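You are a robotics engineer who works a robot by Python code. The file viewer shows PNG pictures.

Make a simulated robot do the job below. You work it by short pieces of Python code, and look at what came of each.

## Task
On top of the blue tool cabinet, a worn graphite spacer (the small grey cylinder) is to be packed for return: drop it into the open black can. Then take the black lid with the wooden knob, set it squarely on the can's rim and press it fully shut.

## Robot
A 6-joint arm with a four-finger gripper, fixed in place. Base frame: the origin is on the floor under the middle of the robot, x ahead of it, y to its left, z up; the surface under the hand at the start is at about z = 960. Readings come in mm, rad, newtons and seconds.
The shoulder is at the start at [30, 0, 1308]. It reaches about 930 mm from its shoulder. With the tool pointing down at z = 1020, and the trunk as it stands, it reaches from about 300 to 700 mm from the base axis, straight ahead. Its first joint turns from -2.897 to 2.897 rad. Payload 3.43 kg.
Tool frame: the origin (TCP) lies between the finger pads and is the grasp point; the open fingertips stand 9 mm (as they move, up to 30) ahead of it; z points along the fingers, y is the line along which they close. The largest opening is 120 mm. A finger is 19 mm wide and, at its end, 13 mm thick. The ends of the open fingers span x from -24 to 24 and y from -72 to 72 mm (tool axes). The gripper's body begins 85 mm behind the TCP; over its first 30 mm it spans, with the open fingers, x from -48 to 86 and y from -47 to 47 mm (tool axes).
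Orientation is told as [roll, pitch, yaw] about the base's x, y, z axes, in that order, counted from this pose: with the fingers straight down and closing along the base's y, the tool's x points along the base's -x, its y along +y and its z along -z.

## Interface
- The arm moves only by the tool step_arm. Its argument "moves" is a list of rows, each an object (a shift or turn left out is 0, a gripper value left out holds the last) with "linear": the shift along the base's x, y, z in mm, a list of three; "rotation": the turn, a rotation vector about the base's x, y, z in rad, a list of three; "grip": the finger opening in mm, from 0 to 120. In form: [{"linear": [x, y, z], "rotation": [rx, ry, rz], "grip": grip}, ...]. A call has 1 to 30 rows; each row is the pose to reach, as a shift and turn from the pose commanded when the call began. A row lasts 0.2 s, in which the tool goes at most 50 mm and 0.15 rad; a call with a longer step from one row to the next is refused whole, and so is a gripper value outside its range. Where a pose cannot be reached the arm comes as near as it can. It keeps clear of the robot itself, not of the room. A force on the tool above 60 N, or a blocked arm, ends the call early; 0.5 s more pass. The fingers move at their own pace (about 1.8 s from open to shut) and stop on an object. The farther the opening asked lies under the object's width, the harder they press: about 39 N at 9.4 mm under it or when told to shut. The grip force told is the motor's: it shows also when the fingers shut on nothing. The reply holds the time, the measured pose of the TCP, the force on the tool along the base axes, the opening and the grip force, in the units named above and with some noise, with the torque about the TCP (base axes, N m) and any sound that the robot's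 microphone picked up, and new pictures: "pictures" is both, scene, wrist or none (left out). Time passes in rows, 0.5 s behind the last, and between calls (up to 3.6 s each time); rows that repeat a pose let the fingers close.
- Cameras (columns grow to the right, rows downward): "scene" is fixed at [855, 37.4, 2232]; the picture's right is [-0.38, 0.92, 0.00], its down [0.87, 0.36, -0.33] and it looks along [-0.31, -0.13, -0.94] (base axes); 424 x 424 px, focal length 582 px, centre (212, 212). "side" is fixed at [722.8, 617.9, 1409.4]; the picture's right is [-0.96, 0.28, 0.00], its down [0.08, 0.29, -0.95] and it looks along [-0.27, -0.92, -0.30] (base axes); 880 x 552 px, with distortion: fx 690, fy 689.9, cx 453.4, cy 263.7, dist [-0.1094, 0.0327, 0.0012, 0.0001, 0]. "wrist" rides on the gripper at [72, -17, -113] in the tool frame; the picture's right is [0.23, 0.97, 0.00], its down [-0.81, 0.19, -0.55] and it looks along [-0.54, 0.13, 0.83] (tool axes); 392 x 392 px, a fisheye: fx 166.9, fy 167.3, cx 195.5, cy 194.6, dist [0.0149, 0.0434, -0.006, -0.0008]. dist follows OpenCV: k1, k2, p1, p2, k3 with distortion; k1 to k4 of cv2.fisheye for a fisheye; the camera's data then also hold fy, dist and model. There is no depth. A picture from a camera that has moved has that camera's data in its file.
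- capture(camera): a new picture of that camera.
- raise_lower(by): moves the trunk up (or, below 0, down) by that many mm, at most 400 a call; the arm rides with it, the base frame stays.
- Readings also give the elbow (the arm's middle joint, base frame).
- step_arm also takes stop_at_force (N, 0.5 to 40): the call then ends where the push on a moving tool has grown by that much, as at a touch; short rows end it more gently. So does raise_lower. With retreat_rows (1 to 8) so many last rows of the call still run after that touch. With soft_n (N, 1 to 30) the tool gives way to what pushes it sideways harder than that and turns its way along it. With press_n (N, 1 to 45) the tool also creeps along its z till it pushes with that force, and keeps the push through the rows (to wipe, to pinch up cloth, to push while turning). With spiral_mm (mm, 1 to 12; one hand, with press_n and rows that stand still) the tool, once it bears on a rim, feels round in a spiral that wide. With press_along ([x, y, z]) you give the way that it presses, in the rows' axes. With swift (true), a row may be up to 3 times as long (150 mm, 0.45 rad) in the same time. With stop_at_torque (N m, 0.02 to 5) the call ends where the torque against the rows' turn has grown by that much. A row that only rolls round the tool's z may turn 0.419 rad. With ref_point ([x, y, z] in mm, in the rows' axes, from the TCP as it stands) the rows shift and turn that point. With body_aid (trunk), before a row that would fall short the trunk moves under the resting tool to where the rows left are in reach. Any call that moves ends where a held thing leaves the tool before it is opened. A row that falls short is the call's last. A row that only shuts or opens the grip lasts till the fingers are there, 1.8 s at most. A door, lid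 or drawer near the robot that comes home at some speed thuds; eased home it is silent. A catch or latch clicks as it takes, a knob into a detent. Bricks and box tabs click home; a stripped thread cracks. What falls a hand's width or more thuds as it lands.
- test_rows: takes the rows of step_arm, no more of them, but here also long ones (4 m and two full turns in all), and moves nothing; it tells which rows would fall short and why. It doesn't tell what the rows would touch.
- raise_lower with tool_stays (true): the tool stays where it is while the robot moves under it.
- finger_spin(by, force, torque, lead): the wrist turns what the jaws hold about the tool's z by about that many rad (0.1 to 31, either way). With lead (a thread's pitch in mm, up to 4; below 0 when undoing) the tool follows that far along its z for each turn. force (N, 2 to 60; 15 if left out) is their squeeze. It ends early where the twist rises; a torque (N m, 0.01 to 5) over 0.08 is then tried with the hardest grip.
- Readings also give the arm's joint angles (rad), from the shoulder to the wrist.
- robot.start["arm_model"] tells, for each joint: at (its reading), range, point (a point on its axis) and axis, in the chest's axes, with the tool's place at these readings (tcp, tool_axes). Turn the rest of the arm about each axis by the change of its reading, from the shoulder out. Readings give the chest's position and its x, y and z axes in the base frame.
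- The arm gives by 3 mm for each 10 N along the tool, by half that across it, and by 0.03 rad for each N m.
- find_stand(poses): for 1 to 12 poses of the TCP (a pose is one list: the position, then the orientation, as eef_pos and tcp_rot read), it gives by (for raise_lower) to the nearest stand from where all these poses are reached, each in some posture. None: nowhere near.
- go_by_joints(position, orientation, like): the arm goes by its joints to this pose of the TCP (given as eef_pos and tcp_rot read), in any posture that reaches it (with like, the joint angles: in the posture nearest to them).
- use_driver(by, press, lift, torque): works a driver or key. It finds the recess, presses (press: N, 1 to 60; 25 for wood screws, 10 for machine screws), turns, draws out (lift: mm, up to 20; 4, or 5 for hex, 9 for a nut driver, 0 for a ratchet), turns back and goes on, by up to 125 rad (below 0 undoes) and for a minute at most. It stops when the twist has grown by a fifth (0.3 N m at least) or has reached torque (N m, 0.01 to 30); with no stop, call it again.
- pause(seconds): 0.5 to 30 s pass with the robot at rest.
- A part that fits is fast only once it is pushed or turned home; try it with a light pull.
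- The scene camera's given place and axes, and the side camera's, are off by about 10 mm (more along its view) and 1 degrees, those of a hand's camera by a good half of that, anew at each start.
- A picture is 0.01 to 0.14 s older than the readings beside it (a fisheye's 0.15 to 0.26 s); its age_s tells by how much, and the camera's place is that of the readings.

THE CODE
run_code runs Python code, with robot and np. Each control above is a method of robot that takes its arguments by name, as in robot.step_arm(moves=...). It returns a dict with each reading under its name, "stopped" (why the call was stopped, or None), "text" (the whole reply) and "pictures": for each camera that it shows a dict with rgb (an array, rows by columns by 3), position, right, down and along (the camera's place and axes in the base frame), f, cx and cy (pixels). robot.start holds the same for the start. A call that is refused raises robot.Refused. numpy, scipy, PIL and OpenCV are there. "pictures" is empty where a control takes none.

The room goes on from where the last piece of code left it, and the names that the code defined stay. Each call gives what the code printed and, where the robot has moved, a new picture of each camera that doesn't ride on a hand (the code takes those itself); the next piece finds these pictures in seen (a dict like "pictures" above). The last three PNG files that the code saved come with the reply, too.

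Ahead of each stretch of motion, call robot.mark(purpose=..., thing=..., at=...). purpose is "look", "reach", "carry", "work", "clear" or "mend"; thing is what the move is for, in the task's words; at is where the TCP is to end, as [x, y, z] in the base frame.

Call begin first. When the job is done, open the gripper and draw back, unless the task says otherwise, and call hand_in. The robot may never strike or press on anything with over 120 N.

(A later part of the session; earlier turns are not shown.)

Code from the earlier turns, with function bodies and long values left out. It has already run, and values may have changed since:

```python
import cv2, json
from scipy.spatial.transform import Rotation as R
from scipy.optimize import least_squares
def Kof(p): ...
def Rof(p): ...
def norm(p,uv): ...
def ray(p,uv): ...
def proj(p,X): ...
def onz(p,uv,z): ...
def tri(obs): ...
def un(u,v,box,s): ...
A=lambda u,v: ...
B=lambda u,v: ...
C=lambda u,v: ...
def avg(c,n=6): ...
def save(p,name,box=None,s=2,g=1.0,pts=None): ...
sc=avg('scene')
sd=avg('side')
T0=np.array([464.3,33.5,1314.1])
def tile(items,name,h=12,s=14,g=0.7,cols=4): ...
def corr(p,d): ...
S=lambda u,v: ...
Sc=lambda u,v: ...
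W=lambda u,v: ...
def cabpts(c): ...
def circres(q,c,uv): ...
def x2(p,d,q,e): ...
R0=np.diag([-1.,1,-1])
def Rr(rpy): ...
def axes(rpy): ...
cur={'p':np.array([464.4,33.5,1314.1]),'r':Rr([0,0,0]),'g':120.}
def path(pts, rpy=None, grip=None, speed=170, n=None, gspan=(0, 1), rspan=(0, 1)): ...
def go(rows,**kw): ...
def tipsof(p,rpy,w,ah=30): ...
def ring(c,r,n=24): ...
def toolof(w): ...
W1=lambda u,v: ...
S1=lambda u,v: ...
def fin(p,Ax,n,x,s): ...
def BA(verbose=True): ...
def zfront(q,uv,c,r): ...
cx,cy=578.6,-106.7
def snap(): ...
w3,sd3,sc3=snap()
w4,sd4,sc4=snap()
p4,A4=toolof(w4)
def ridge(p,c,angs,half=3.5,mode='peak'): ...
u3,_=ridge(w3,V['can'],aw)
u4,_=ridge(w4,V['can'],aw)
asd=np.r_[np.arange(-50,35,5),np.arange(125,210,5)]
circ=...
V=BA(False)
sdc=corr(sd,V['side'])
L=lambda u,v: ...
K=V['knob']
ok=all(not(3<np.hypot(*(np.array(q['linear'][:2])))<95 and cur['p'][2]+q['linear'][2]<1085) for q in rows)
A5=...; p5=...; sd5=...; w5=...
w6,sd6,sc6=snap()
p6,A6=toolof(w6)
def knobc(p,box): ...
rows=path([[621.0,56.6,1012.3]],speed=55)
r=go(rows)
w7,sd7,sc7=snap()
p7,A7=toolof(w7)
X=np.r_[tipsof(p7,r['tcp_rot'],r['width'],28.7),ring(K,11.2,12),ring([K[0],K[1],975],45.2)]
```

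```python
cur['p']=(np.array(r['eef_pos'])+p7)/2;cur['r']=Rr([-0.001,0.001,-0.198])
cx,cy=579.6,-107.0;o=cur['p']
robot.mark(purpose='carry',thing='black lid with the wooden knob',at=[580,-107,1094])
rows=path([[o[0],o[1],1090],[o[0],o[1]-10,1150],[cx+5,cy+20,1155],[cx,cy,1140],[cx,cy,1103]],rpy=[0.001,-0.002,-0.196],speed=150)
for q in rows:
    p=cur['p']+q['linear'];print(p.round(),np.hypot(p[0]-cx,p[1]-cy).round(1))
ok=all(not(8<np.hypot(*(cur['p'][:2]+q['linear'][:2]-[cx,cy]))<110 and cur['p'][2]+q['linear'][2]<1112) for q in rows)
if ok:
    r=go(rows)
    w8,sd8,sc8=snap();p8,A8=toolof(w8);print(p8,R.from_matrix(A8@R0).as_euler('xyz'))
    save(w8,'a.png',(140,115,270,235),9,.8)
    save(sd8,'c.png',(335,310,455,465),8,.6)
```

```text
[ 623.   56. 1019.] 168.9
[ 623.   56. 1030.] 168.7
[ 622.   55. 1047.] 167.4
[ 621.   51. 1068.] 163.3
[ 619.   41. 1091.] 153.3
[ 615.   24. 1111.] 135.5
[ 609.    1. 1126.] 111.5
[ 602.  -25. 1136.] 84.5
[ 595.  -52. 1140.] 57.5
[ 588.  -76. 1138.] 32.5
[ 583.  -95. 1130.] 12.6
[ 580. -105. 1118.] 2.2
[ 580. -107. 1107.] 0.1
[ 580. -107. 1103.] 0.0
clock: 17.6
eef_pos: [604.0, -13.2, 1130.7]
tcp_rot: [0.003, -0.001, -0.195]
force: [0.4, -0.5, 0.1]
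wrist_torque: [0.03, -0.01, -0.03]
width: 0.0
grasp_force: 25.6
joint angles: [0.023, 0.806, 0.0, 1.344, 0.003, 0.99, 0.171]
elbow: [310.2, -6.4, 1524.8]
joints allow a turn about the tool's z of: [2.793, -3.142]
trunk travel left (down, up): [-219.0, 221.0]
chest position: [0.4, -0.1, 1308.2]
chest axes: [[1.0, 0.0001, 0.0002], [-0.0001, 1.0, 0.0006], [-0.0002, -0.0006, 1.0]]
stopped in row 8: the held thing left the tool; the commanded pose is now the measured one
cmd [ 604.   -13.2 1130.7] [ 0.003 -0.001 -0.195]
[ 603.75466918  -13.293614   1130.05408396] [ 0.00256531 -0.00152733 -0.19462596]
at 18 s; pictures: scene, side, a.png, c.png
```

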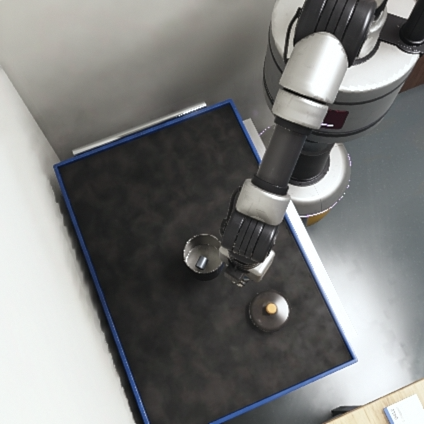

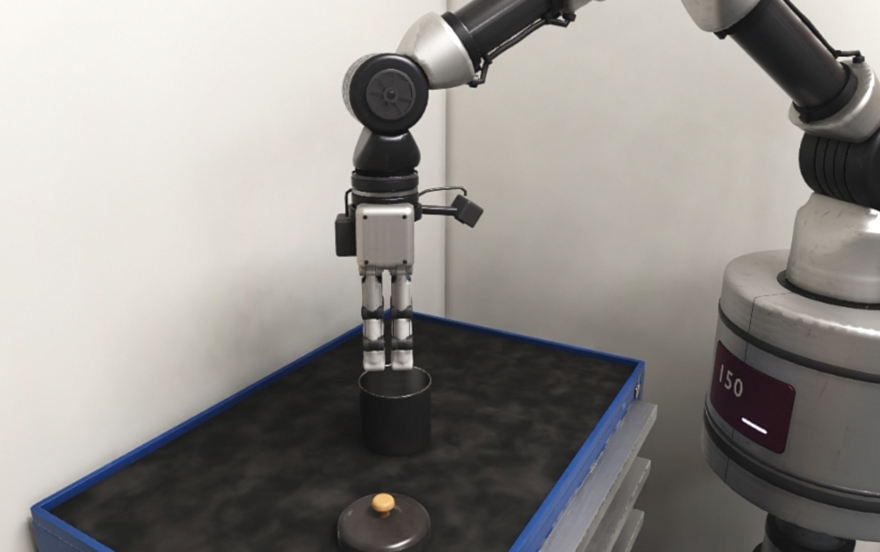

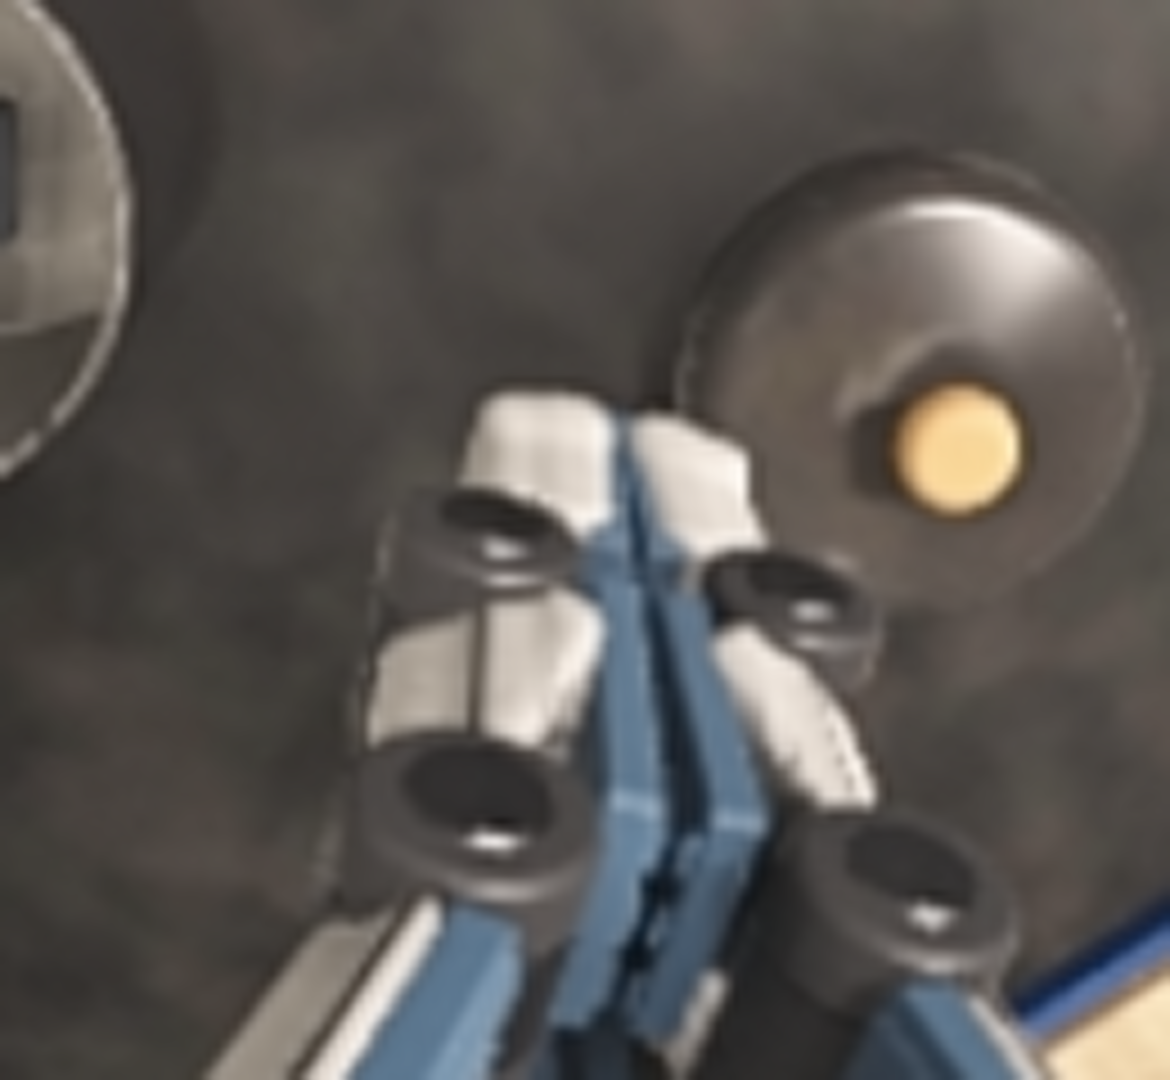

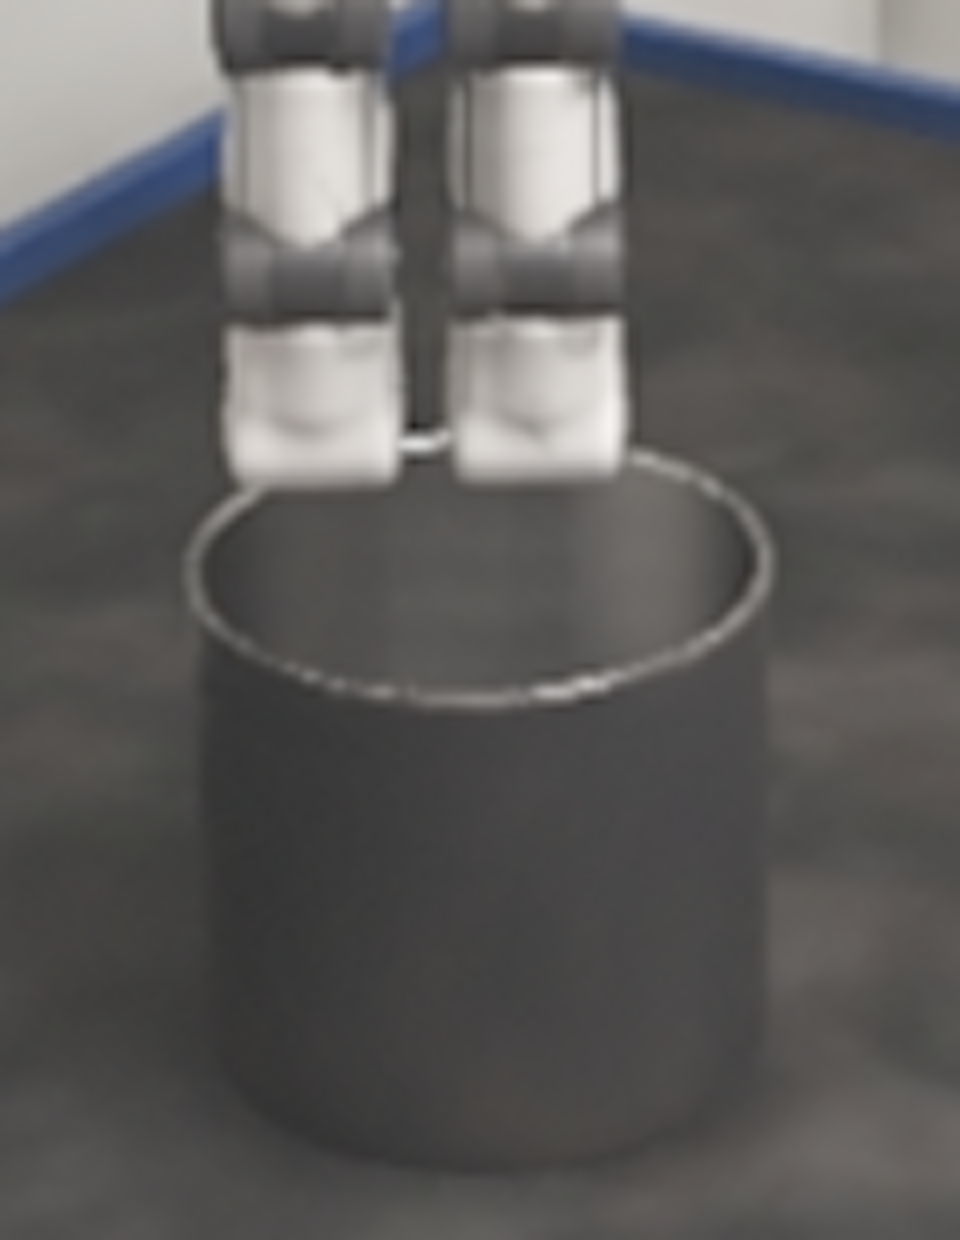

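```python
w9,sd9,sc9=snap();p9,A9=toolof(w9);print(p9)
scc,sdc=corr(sc,V['scene']),corr(sd,V['side'])
def kc(p,box,t=150):
    im=cv2.resize(np.array(p['rgb'],np.float32)[box[1]:box[3],box[0]:box[2]],None,fx=8,fy=8,interpolation=cv2.INTER_CUBIC)
    m=(im[...,0]>t)&(im[...,0]-im[...,2]>45);v,u=np.nonzero(m);return np.array(un(u.mean(),v.mean(),box,8))
Ka=tri([(scc,kc(sc,(250,290,290,325))),(sdc,kc(sd,(360,480,410,520)))]);print(Ka)
Kb=tri([(scc,kc(sc9,(250,290,290,325))),(sdc,kc(sd9,(360,480,410,520)))]);print(Kb)
print(tri([(scc,kc(sc9,(250,290,290,325))),(sdc,kc(sd9,(360,480,410,520))),(corr(w9,V['wrist']),kc(w9,(215,145,262,185)))]))
# height of the hand in the two earlier side pictures, by the body's screws
def dark(p,uv):
    g=cv2.GaussianBlur(np.array(p['rgb'],np.float32).mean(2),(0,0),.7);u,v=uv
    s=cv2.resize(g[v-3:v+4,u-3:u+4],None,fx=10,fy=10,interpolation=cv2.INTER_CUBIC);j,i=np.unravel_index(s.argmin(),s.shape);return np.array(un(i,j,(u-3,v-3),10))
for p_,uv,pp,Ax in((sd,(588,4),T0,axes([0,0,0])),(sd4,(409,265),p4,A4),(sd5,(401,342),p5,A5),(sd7,(402,370),p7,A7)):
    u=dark(p_,uv);d=ray(sdc,u)[0];o=sdc['position'];n=Ax[:,1];t=((pp+47*n-o)@n)/(d@n);print(u,Ax.T@(o+t*d-pp))
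save(w9,'a.png',None,3,.8);save(sd9,'c.png',(325,472,440,552),9,.6)
```

```text
[ 603.75466918  -13.293614   1130.05408396]
(array([621.4,  57. , 996.5]), [array([ 0., -0.]), array([-0.1,  0. ])])
(array([626.2,  67.1, 996.8]), [array([ 0., -0.]), array([-0.,  0.])])
(array([626.2,  65.3, 995. ]), [array([-0.9, -0.2]), array([-0.3,  0.4]), array([ 1.2, -0.2])])
[588.35   4.45] [  15.63457041   47.         -140.06916826]
[409.25 264.35] [  17.3403013    47.         -141.22924826]
[400.35 341.35] [  17.95410663   47.         -142.82184088]
[401.25 369.55] [  18.03164314   47.         -141.56133325]
at 18 s; pictures: a.png, c.png
```

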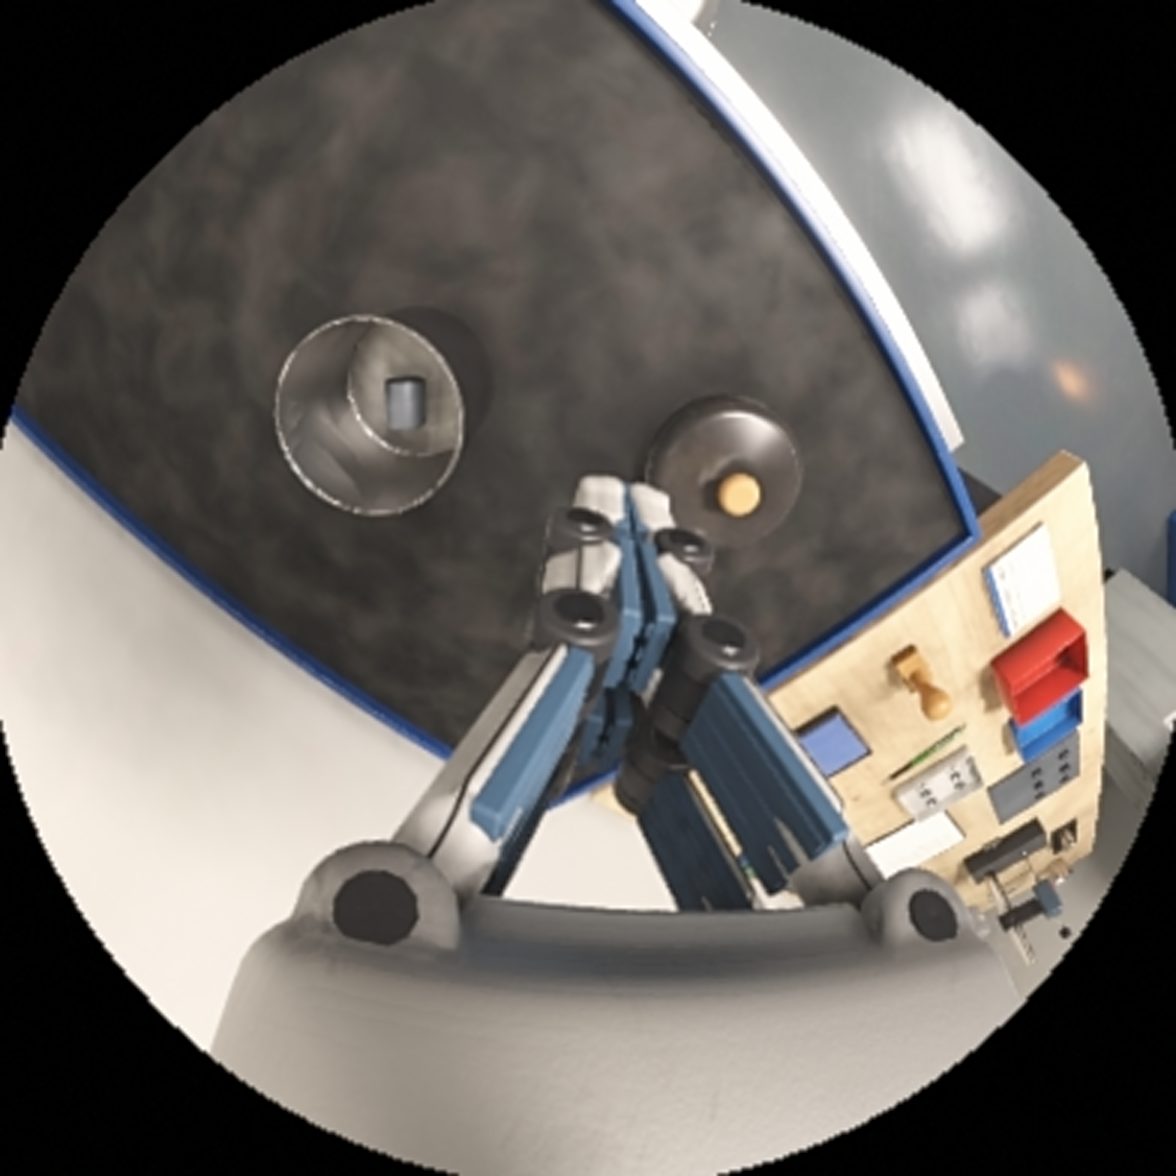

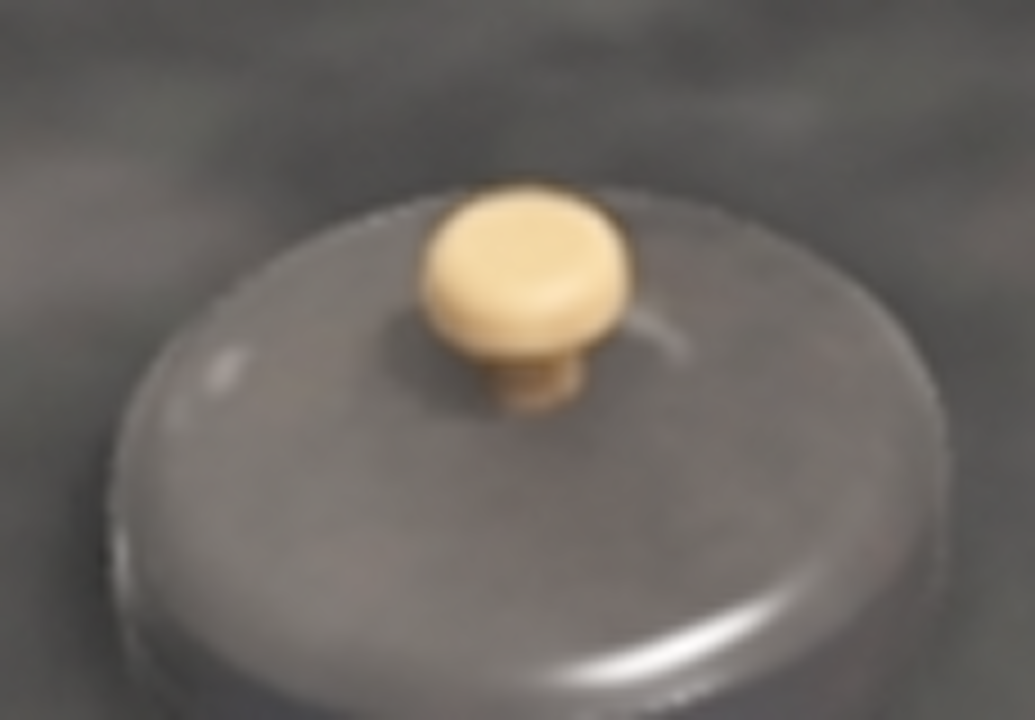

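```python
K2=np.array([626.4,66.6,996.2]);yaw=-0.195;ex=np.array([np.cos(yaw),np.sin(yaw),0]);ey=np.array([-ex[1],ex[0],0])
G2=K2+14.0*ex;G2[2]=1016.3
robot.mark(purpose='mend',thing='black lid with the wooden knob',at=G2.round().tolist())
rows=path([[G2[0],G2[1],1115],[G2[0],G2[1],1065],G2],rpy=[0.001,-0.002,yaw],grip=42,speed=120)
r=go(rows)
w10,sd10,sc10=snap();p10,A10=toolof(w10);print(p10,R.from_matrix(A10@R0).as_euler('xyz'))
X=np.r_[tipsof(p10,r['tcp_rot'],r['width'],29.6),ring(K2,10.8,12),ring([K2[0],K2[1],975],45.2)]
save(w10,'a.png',(140,120,270,240),9,.8,pts=proj(corr(w10,V['wrist']),X))
save(sd10,'c.png',(320,432,440,552),9,.7,pts=proj(sdc,X))
```

```text
clock: 20.0
eef_pos: [642.9, 65.0, 1015.6]
tcp_rot: [0.001, -0.001, -0.195]
force: [-0.4, -0.4, -0.3]
wrist_torque: [0.02, 0.01, 0.0]
width: 42.2
grasp_force: 0.0
joint angles: [-0.105, 1.107, 0.0, 1.117, 0.002, 0.915, 0.298]
elbow: [361.2, 39.1, 1433.8]
joints allow a turn about the tool's z of: [2.618, -3.316]
trunk travel left (down, up): [-219.0, 221.0]
chest position: [0.2, 0.6, 1308.2]
chest axes: [[1.0, 0.0, 0.0], [0.0, 1.0, 0.0], [0.0, 0.0, 1.0]]
cmd [ 640.1   63.9 1016.3] [ 0.001 -0.002 -0.195]
[ 641.45492656   64.52687475 1015.21904294] [ 0.00129501  0.0000426  -0.19560667]
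at 20 s; pictures: scene, side, a.png, c.png
```

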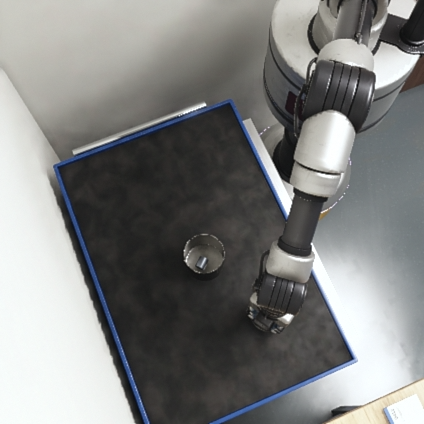

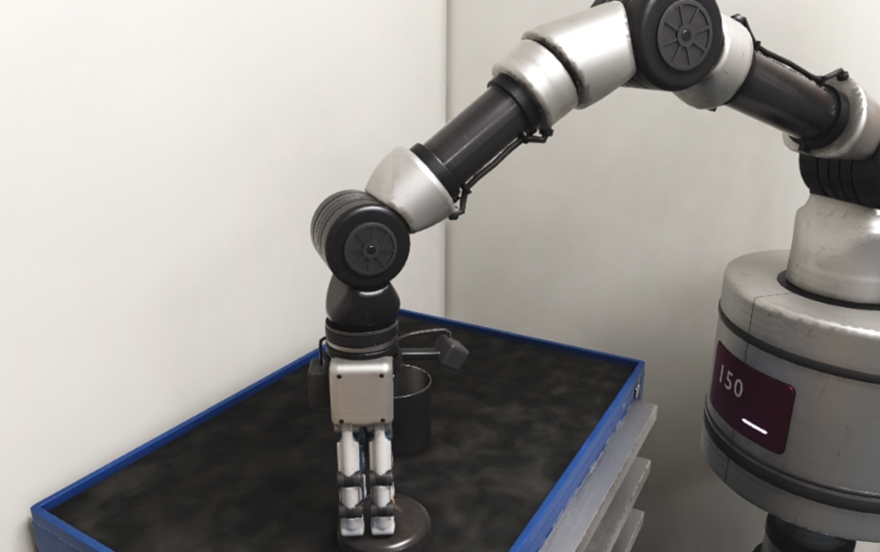

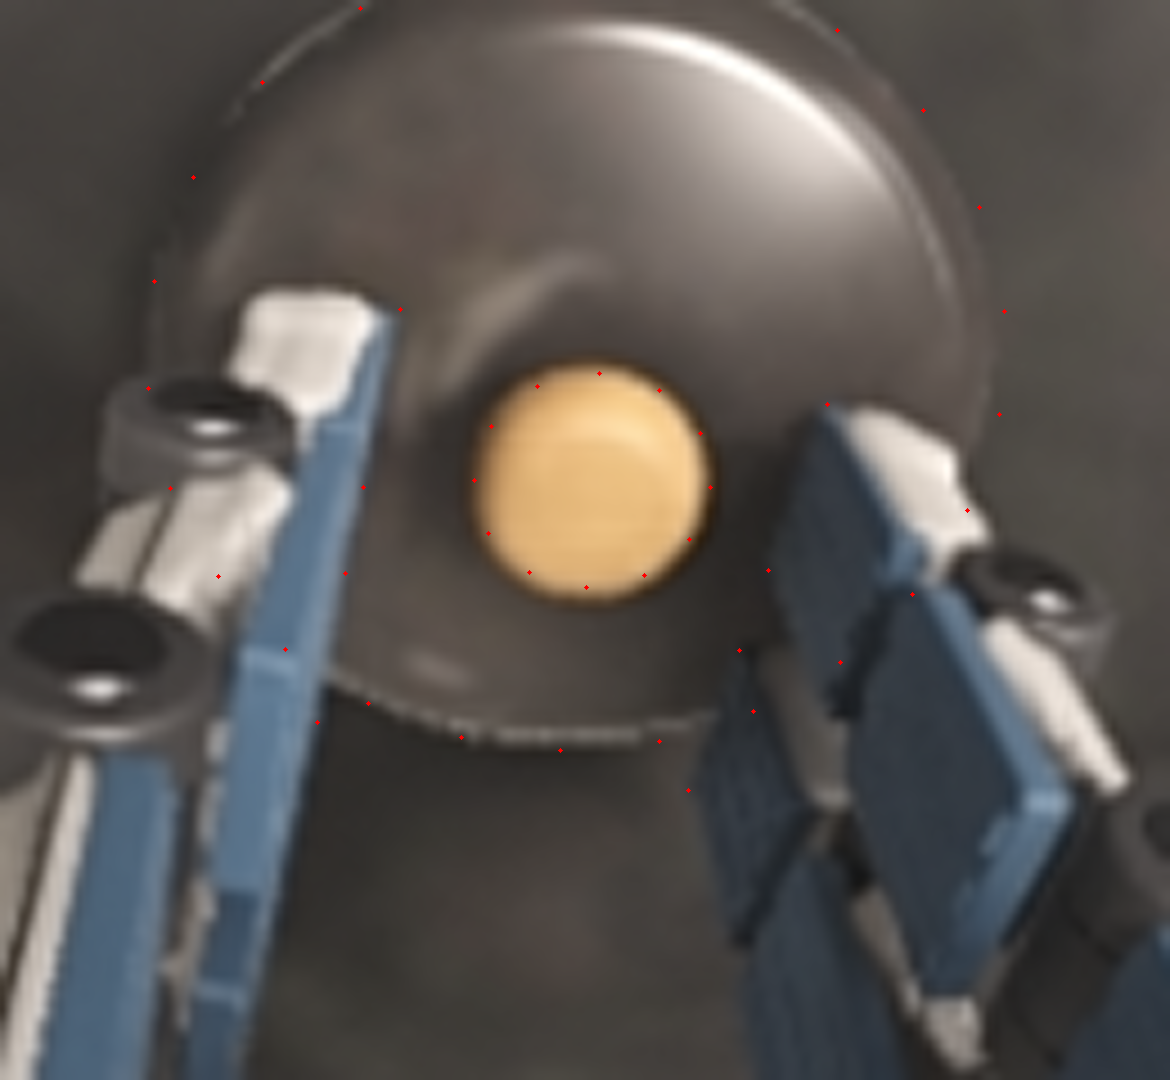

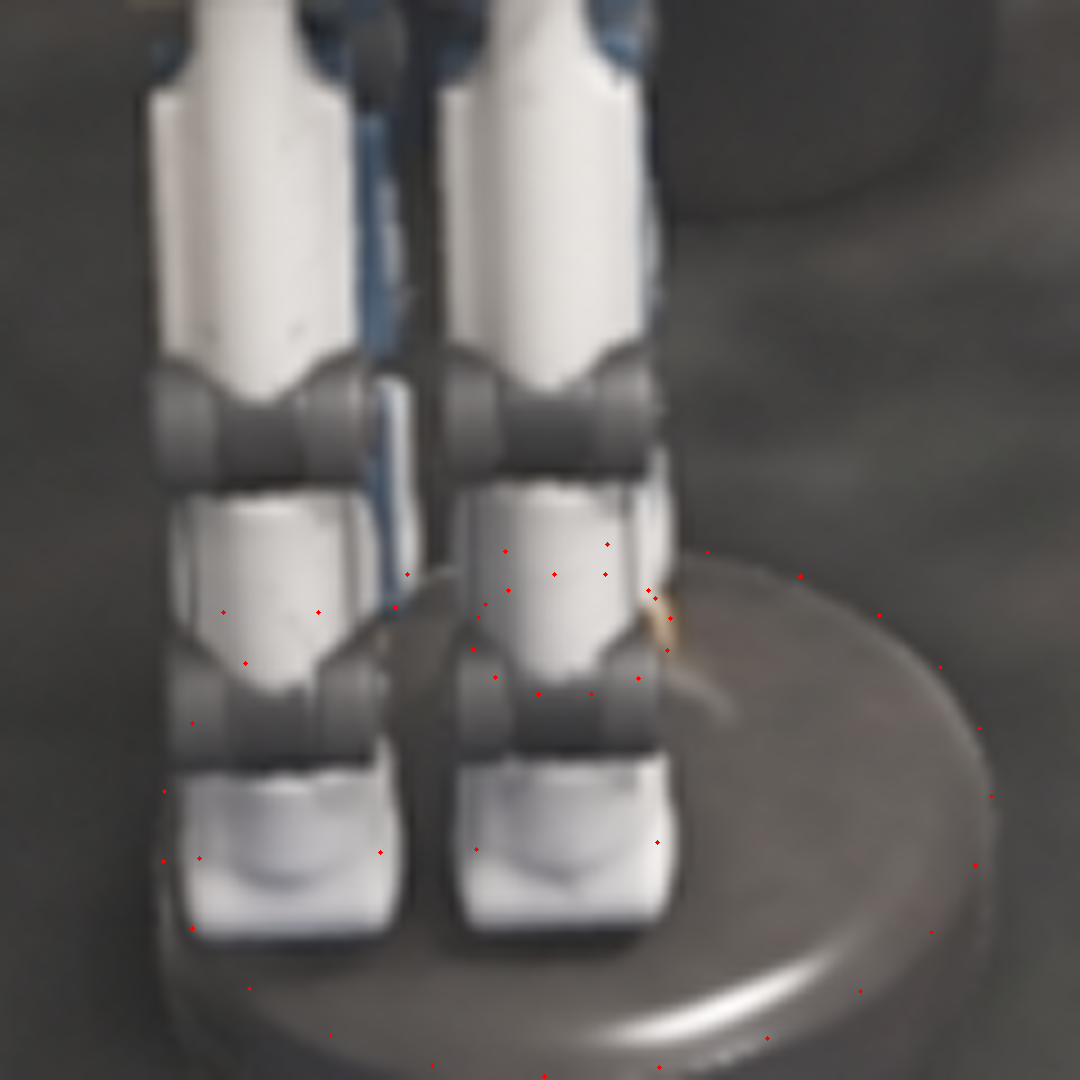

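```python
r=go([{'linear':[0,0,0],'rotation':[0,0,0],'grip':13}])
w11,sd11,sc11=snap();p11,A11=toolof(w11);print(p11,R.from_matrix(A11@R0).as_euler('xyz'))
X=np.r_[tipsof(p11,r['tcp_rot'],r['width'],28.7),ring(K2,10.8,12),ring([K2[0],K2[1],975],45.2)]
save(w11,'a.png',(140,100,270,220),9,.8,pts=proj(corr(w11,V['wrist']),X))
save(sd11,'c.png',(320,432,440,552),9,.7,pts=proj(sdc,X))
```

```text
clock: 21.0
eef_pos: [643.0, 65.0, 1015.6]
tcp_rot: [0.001, -0.001, -0.195]
force: [1.2, -0.3, 1.1]
mean force: [0.07, 0.02, 0.04]
wrist_torque: [-0.02, 0.05, 0.01]
width: 20.1
grasp_force: 24.3
joint angles: [-0.105, 1.107, 0.0, 1.117, 0.002, 0.915, 0.298]
elbow: [361.2, 39.1, 1433.8]
joints allow a turn about the tool's z of: [2.618, -3.316]
trunk travel left (down, up): [-219.0, 221.0]
chest position: [0.2, 0.6, 1308.2]
chest axes: [[1.0, 0.0, 0.0], [0.0, 1.0, 0.0], [0.0, 0.0, 1.0]]
cmd [ 640.1   63.9 1016.3] [ 0.001 -0.002 -0.195]
[ 641.60093299   64.60935751 1015.24860324] [ 0.00121443 -0.00038703 -0.19559413]
at 21 s; pictures: scene, side, a.png, c.png
```

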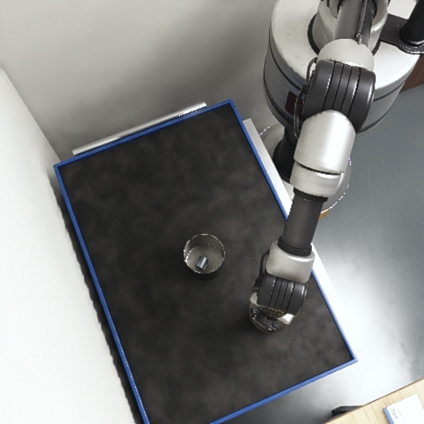

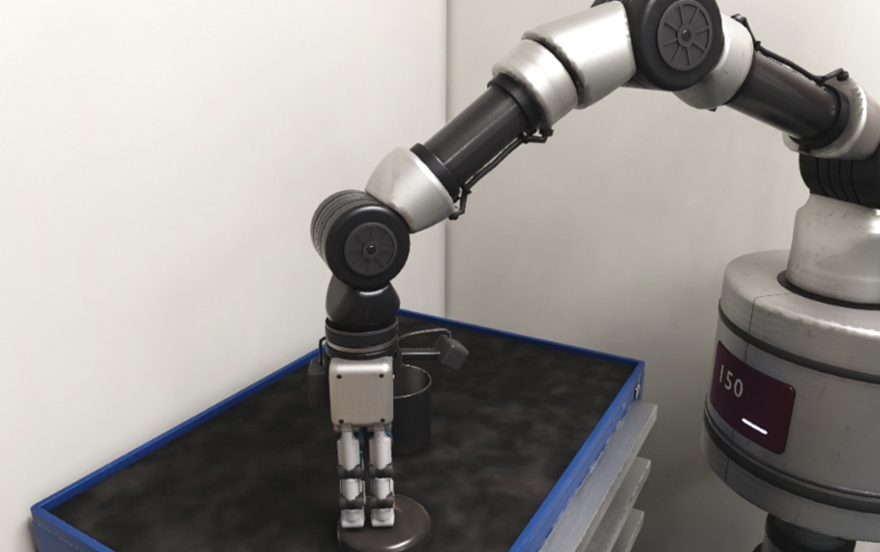

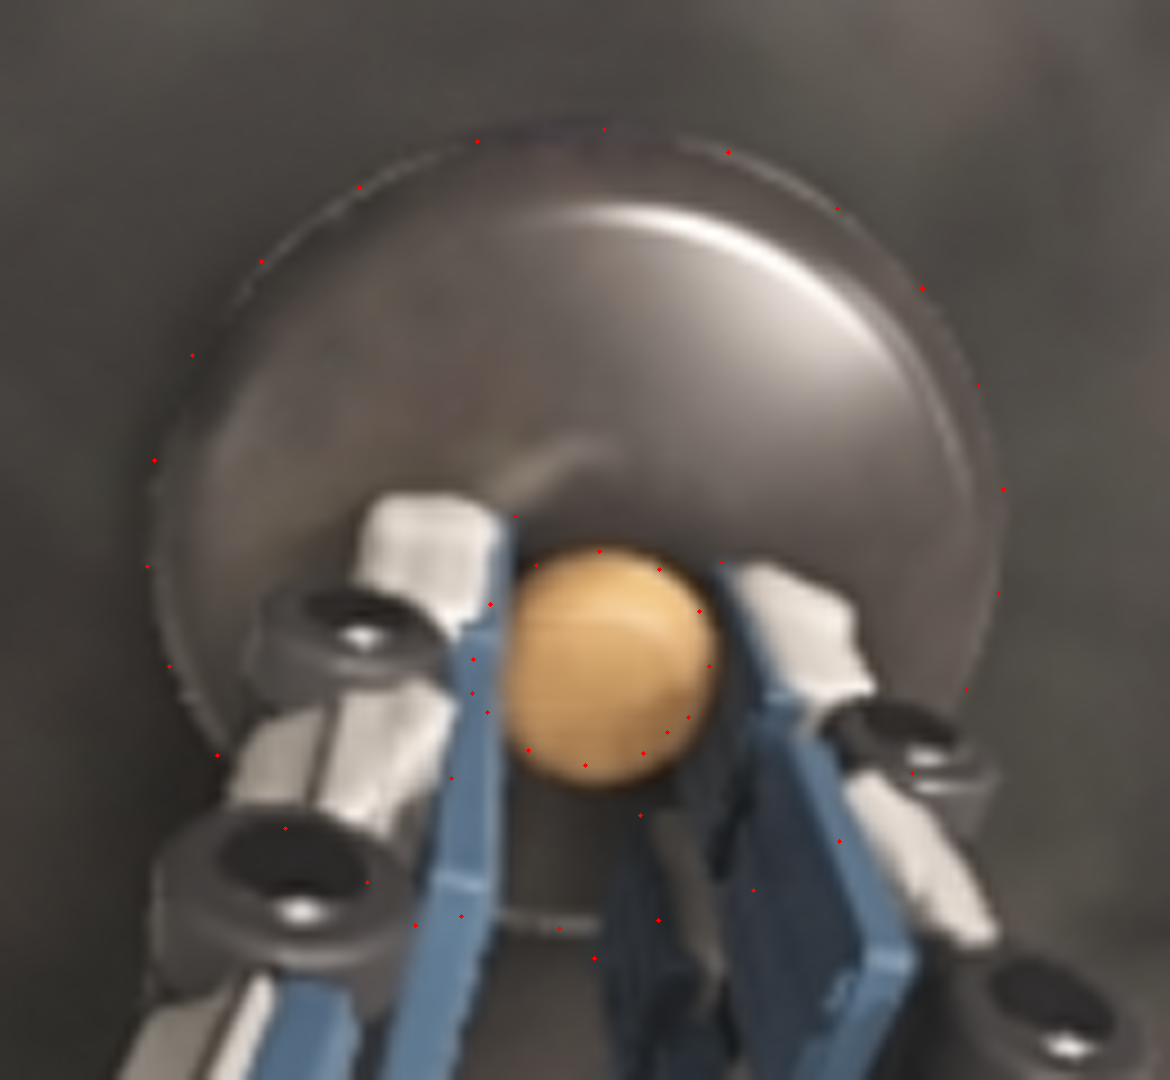

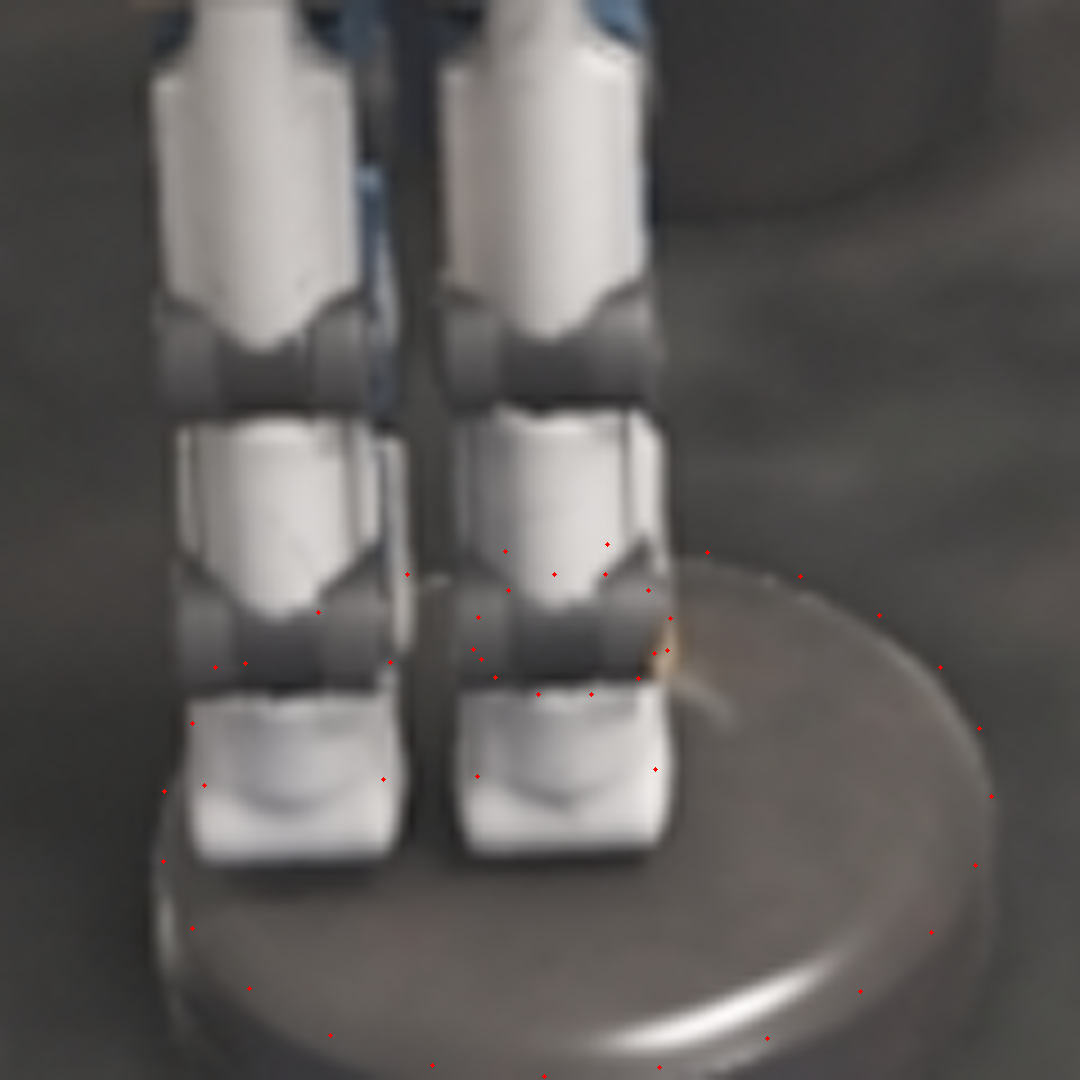

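```python
robot.mark(purpose='carry',thing='black lid with the wooden knob',at=[594,-110,1094])
r=go(path([cur['p']+[0,0,20]],n=4))
w12,sd12,sc12=snap();p12,A12=toolof(w12);print(p12,R.from_matrix(A12@R0).as_euler('xyz'))
print(kc(w11,(190,155,225,192),120),kc(w12,(190,155,225,192),120))
d=p12-p11
X=np.r_[ring(K2+d,10.8,12),ring(np.array([K2[0],K2[1],975])+d,45.2),ring(np.array([K2[0],K2[1],958])+d,45.2)]
save(w12,'a.png',(140,100,270,220),9,.8,pts=proj(corr(w12,V['wrist']),X[:36]))
save(sd12,'c.png',(320,432,440,552),9,.6,pts=proj(sdc,X))
```

```text
clock: 22.1
eef_pos: [642.2, 64.1, 1036.3]
tcp_rot: [0.003, -0.001, -0.195]
force: [0.1, 0.5, 0.0]
wrist_torque: [0.04, 0.02, -0.01]
width: 20.1
grasp_force: 24.2
joint angles: [-0.105, 1.068, 0.0, 1.131, 0.002, 0.939, 0.297]
elbow: [355.1, 36.1, 1444.6]
joints allow a turn about the tool's z of: [2.618, -3.316]
trunk travel left (down, up): [-219.0, 221.0]
chest position: [0.2, 0.6, 1308.2]
chest axes: [[1.0, 0.0, 0.0], [0.0, 1.0, 0.0], [0.0, 0.0, 1.0]]
cmd [ 640.1   63.9 1036.3] [ 0.001 -0.002 -0.195]
[ 640.82522858   65.65858015 1034.99158287] [ 0.00097336 -0.00242567 -0.19665874]
[206.69561294 173.06705304] [206.69347085 173.09739316]
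at 22 s; pictures: scene, side, a.png, c.png
```

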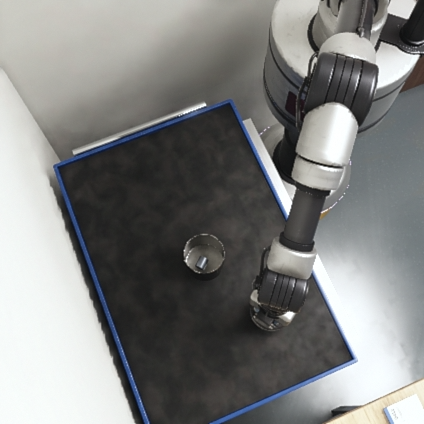

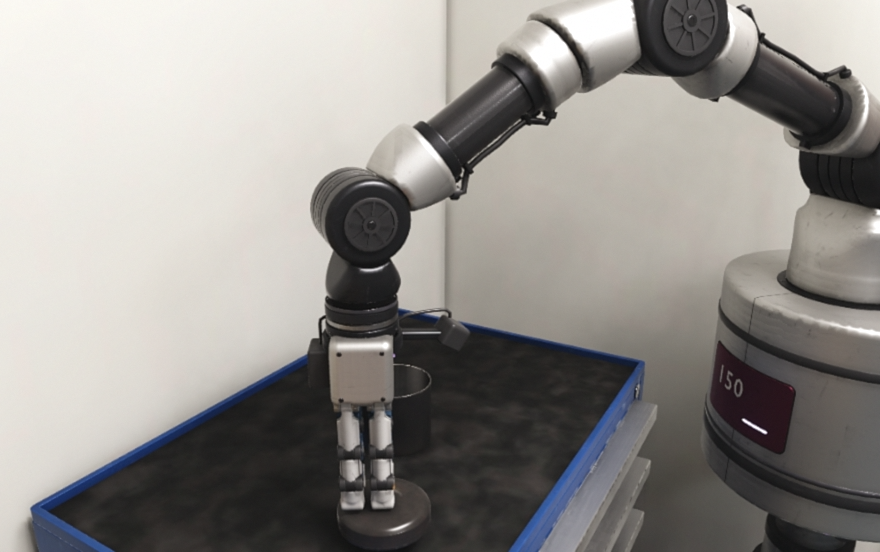

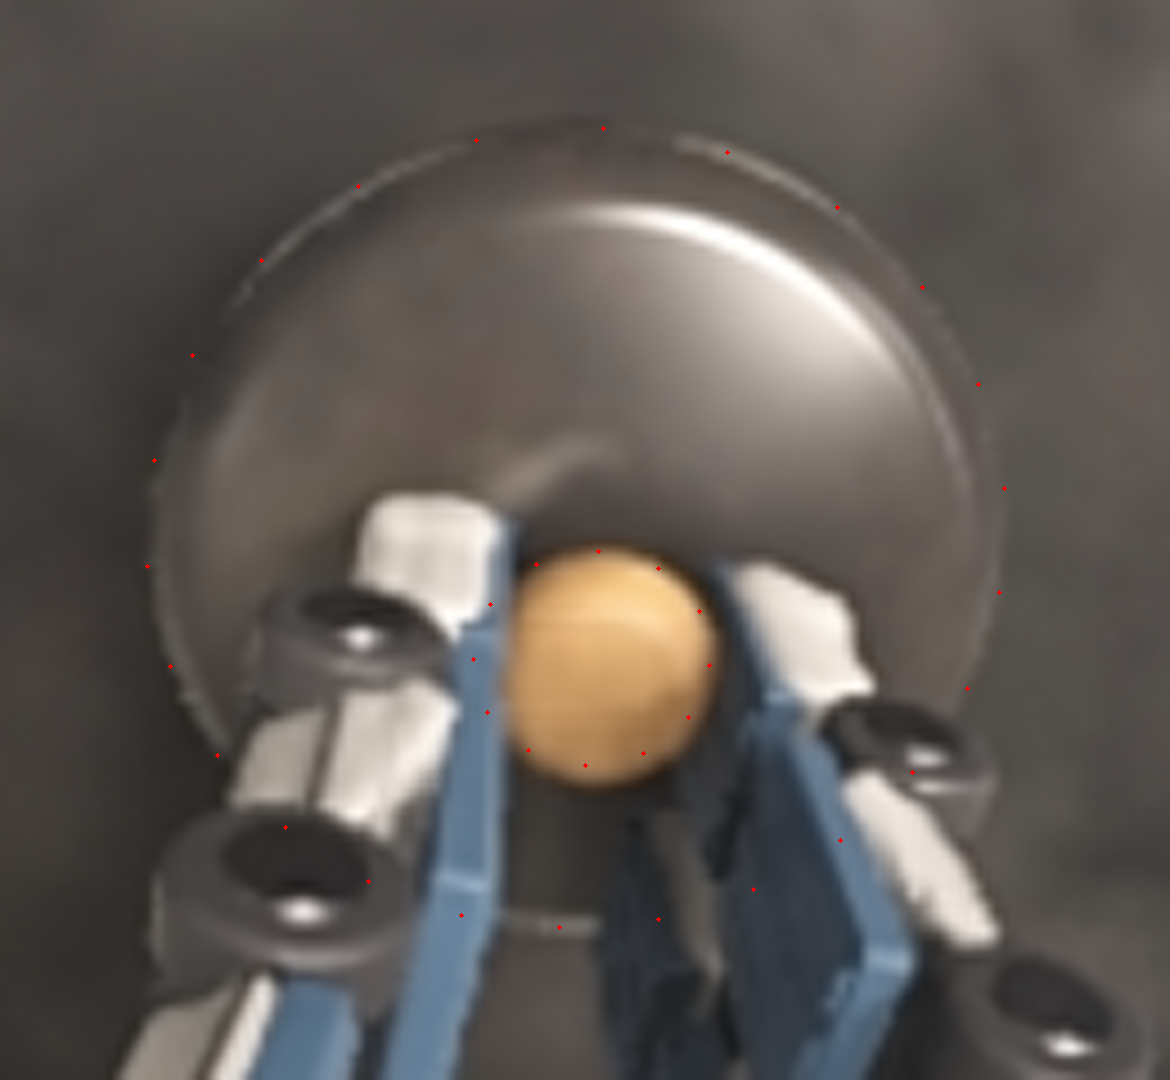

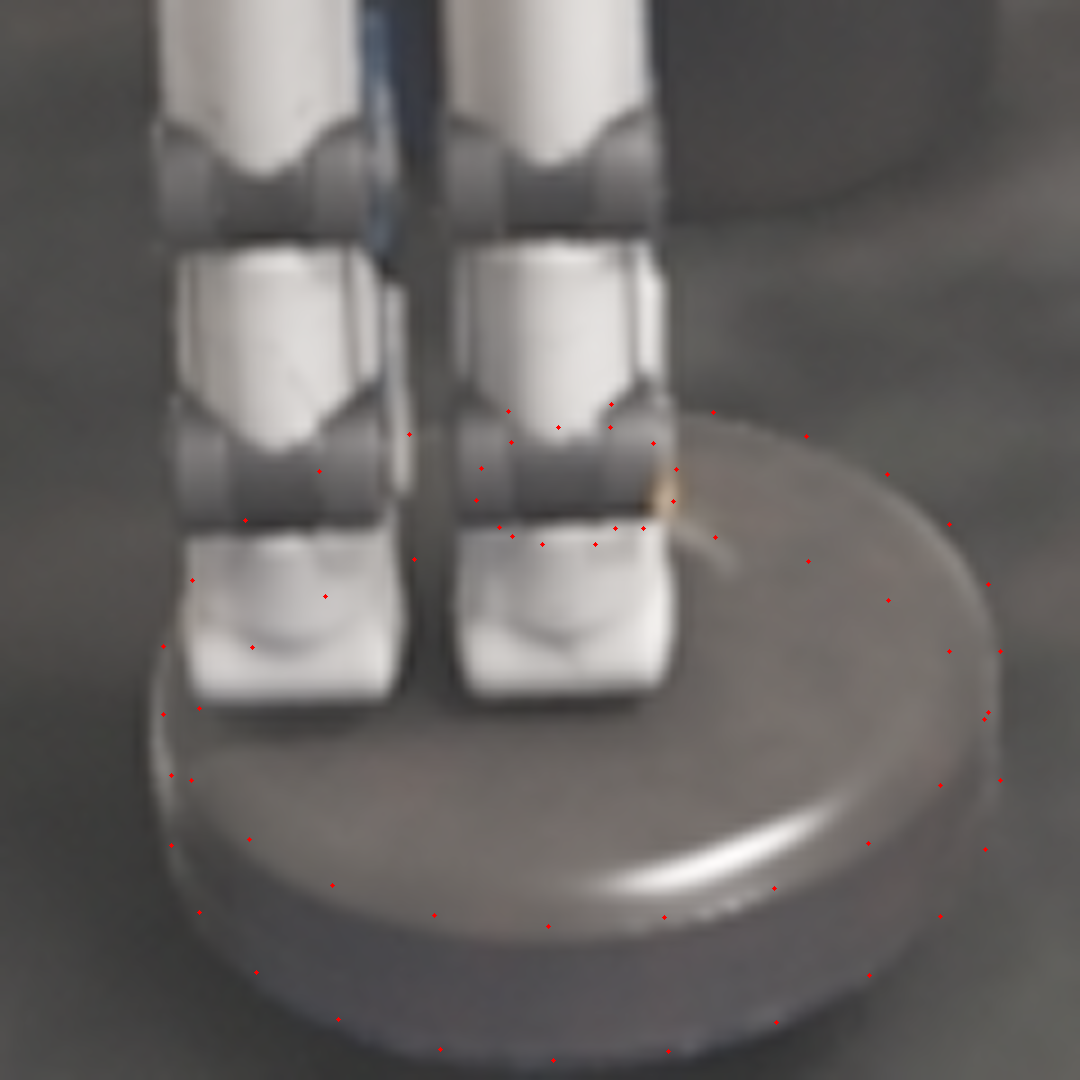

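```python
cx,cy=594.4,-110.7;o=cur['p']
rows=path([[o[0],o[1],1100],[o[0],o[1]-10,1145],[cx+5,cy+20,1145],[cx,cy,1135],[cx,cy,1102]],speed=140)
rows.append(rows[-1])
ok=all(not(8<np.hypot(*(cur['p'][:2]+q['linear'][:2]-[cx,cy]))<110 and cur['p'][2]+q['linear'][2]<1112) for q in rows);print(ok,len(rows))
if ok:
    r=go(rows)
    w13,sd13,sc13=snap();p13,A13=toolof(w13);print(p13,R.from_matrix(A13@R0).as_euler('xyz'))
    print(kc(w13,(190,155,225,192),120))
    cc=np.array([579.4,-107.1]);zb=p13[2]-57.3
    X=np.r_[ring([*cc,zb+15],45.4),ring([*cc,zb],45.4),ring([*cc,958],43.1)]
    save(w13,'a.png',(140,100,270,220),9,.7,pts=proj(corr(w13,V['wrist']),X))
    save(sd13,'b.png',(335,310,455,465),8,.6)
    save(sd13,'c.png',(345,335,445,420),12,.6,pts=proj(sdc,X))
```

```text
True 15
clock: 25.2
eef_pos: [596.5, -111.9, 1102.6]
tcp_rot: [0.001, -0.001, -0.195]
force: [-0.2, 0.6, -1.3]
wrist_torque: [0.0, 0.02, 0.01]
width: 20.1
grasp_force: 23.9
joint angles: [0.194, 0.852, 0.0, 1.349, 0.003, 0.937, -0.002]
elbow: [313.9, -54.3, 1513.3]
joints allow a turn about the tool's z of: [2.967, -2.967]
trunk travel left (down, up): [-219.0, 221.0]
chest position: [0.3, 0.6, 1308.1]
chest axes: [[1.0, 0.0, -0.0001], [0.0, 1.0, 0.0], [0.0001, 0.0, 1.0]]
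cmd [ 594.4 -110.7 1102. ] [ 0.001 -0.002 -0.195]
[ 595.43203138 -110.61650098 1100.93608441] [ 0.00144472 -0.00154542 -0.19459543]
[206.56986158 172.13295712]
at 25 s; pictures: scene, side, a.png, b.png, c.png
```

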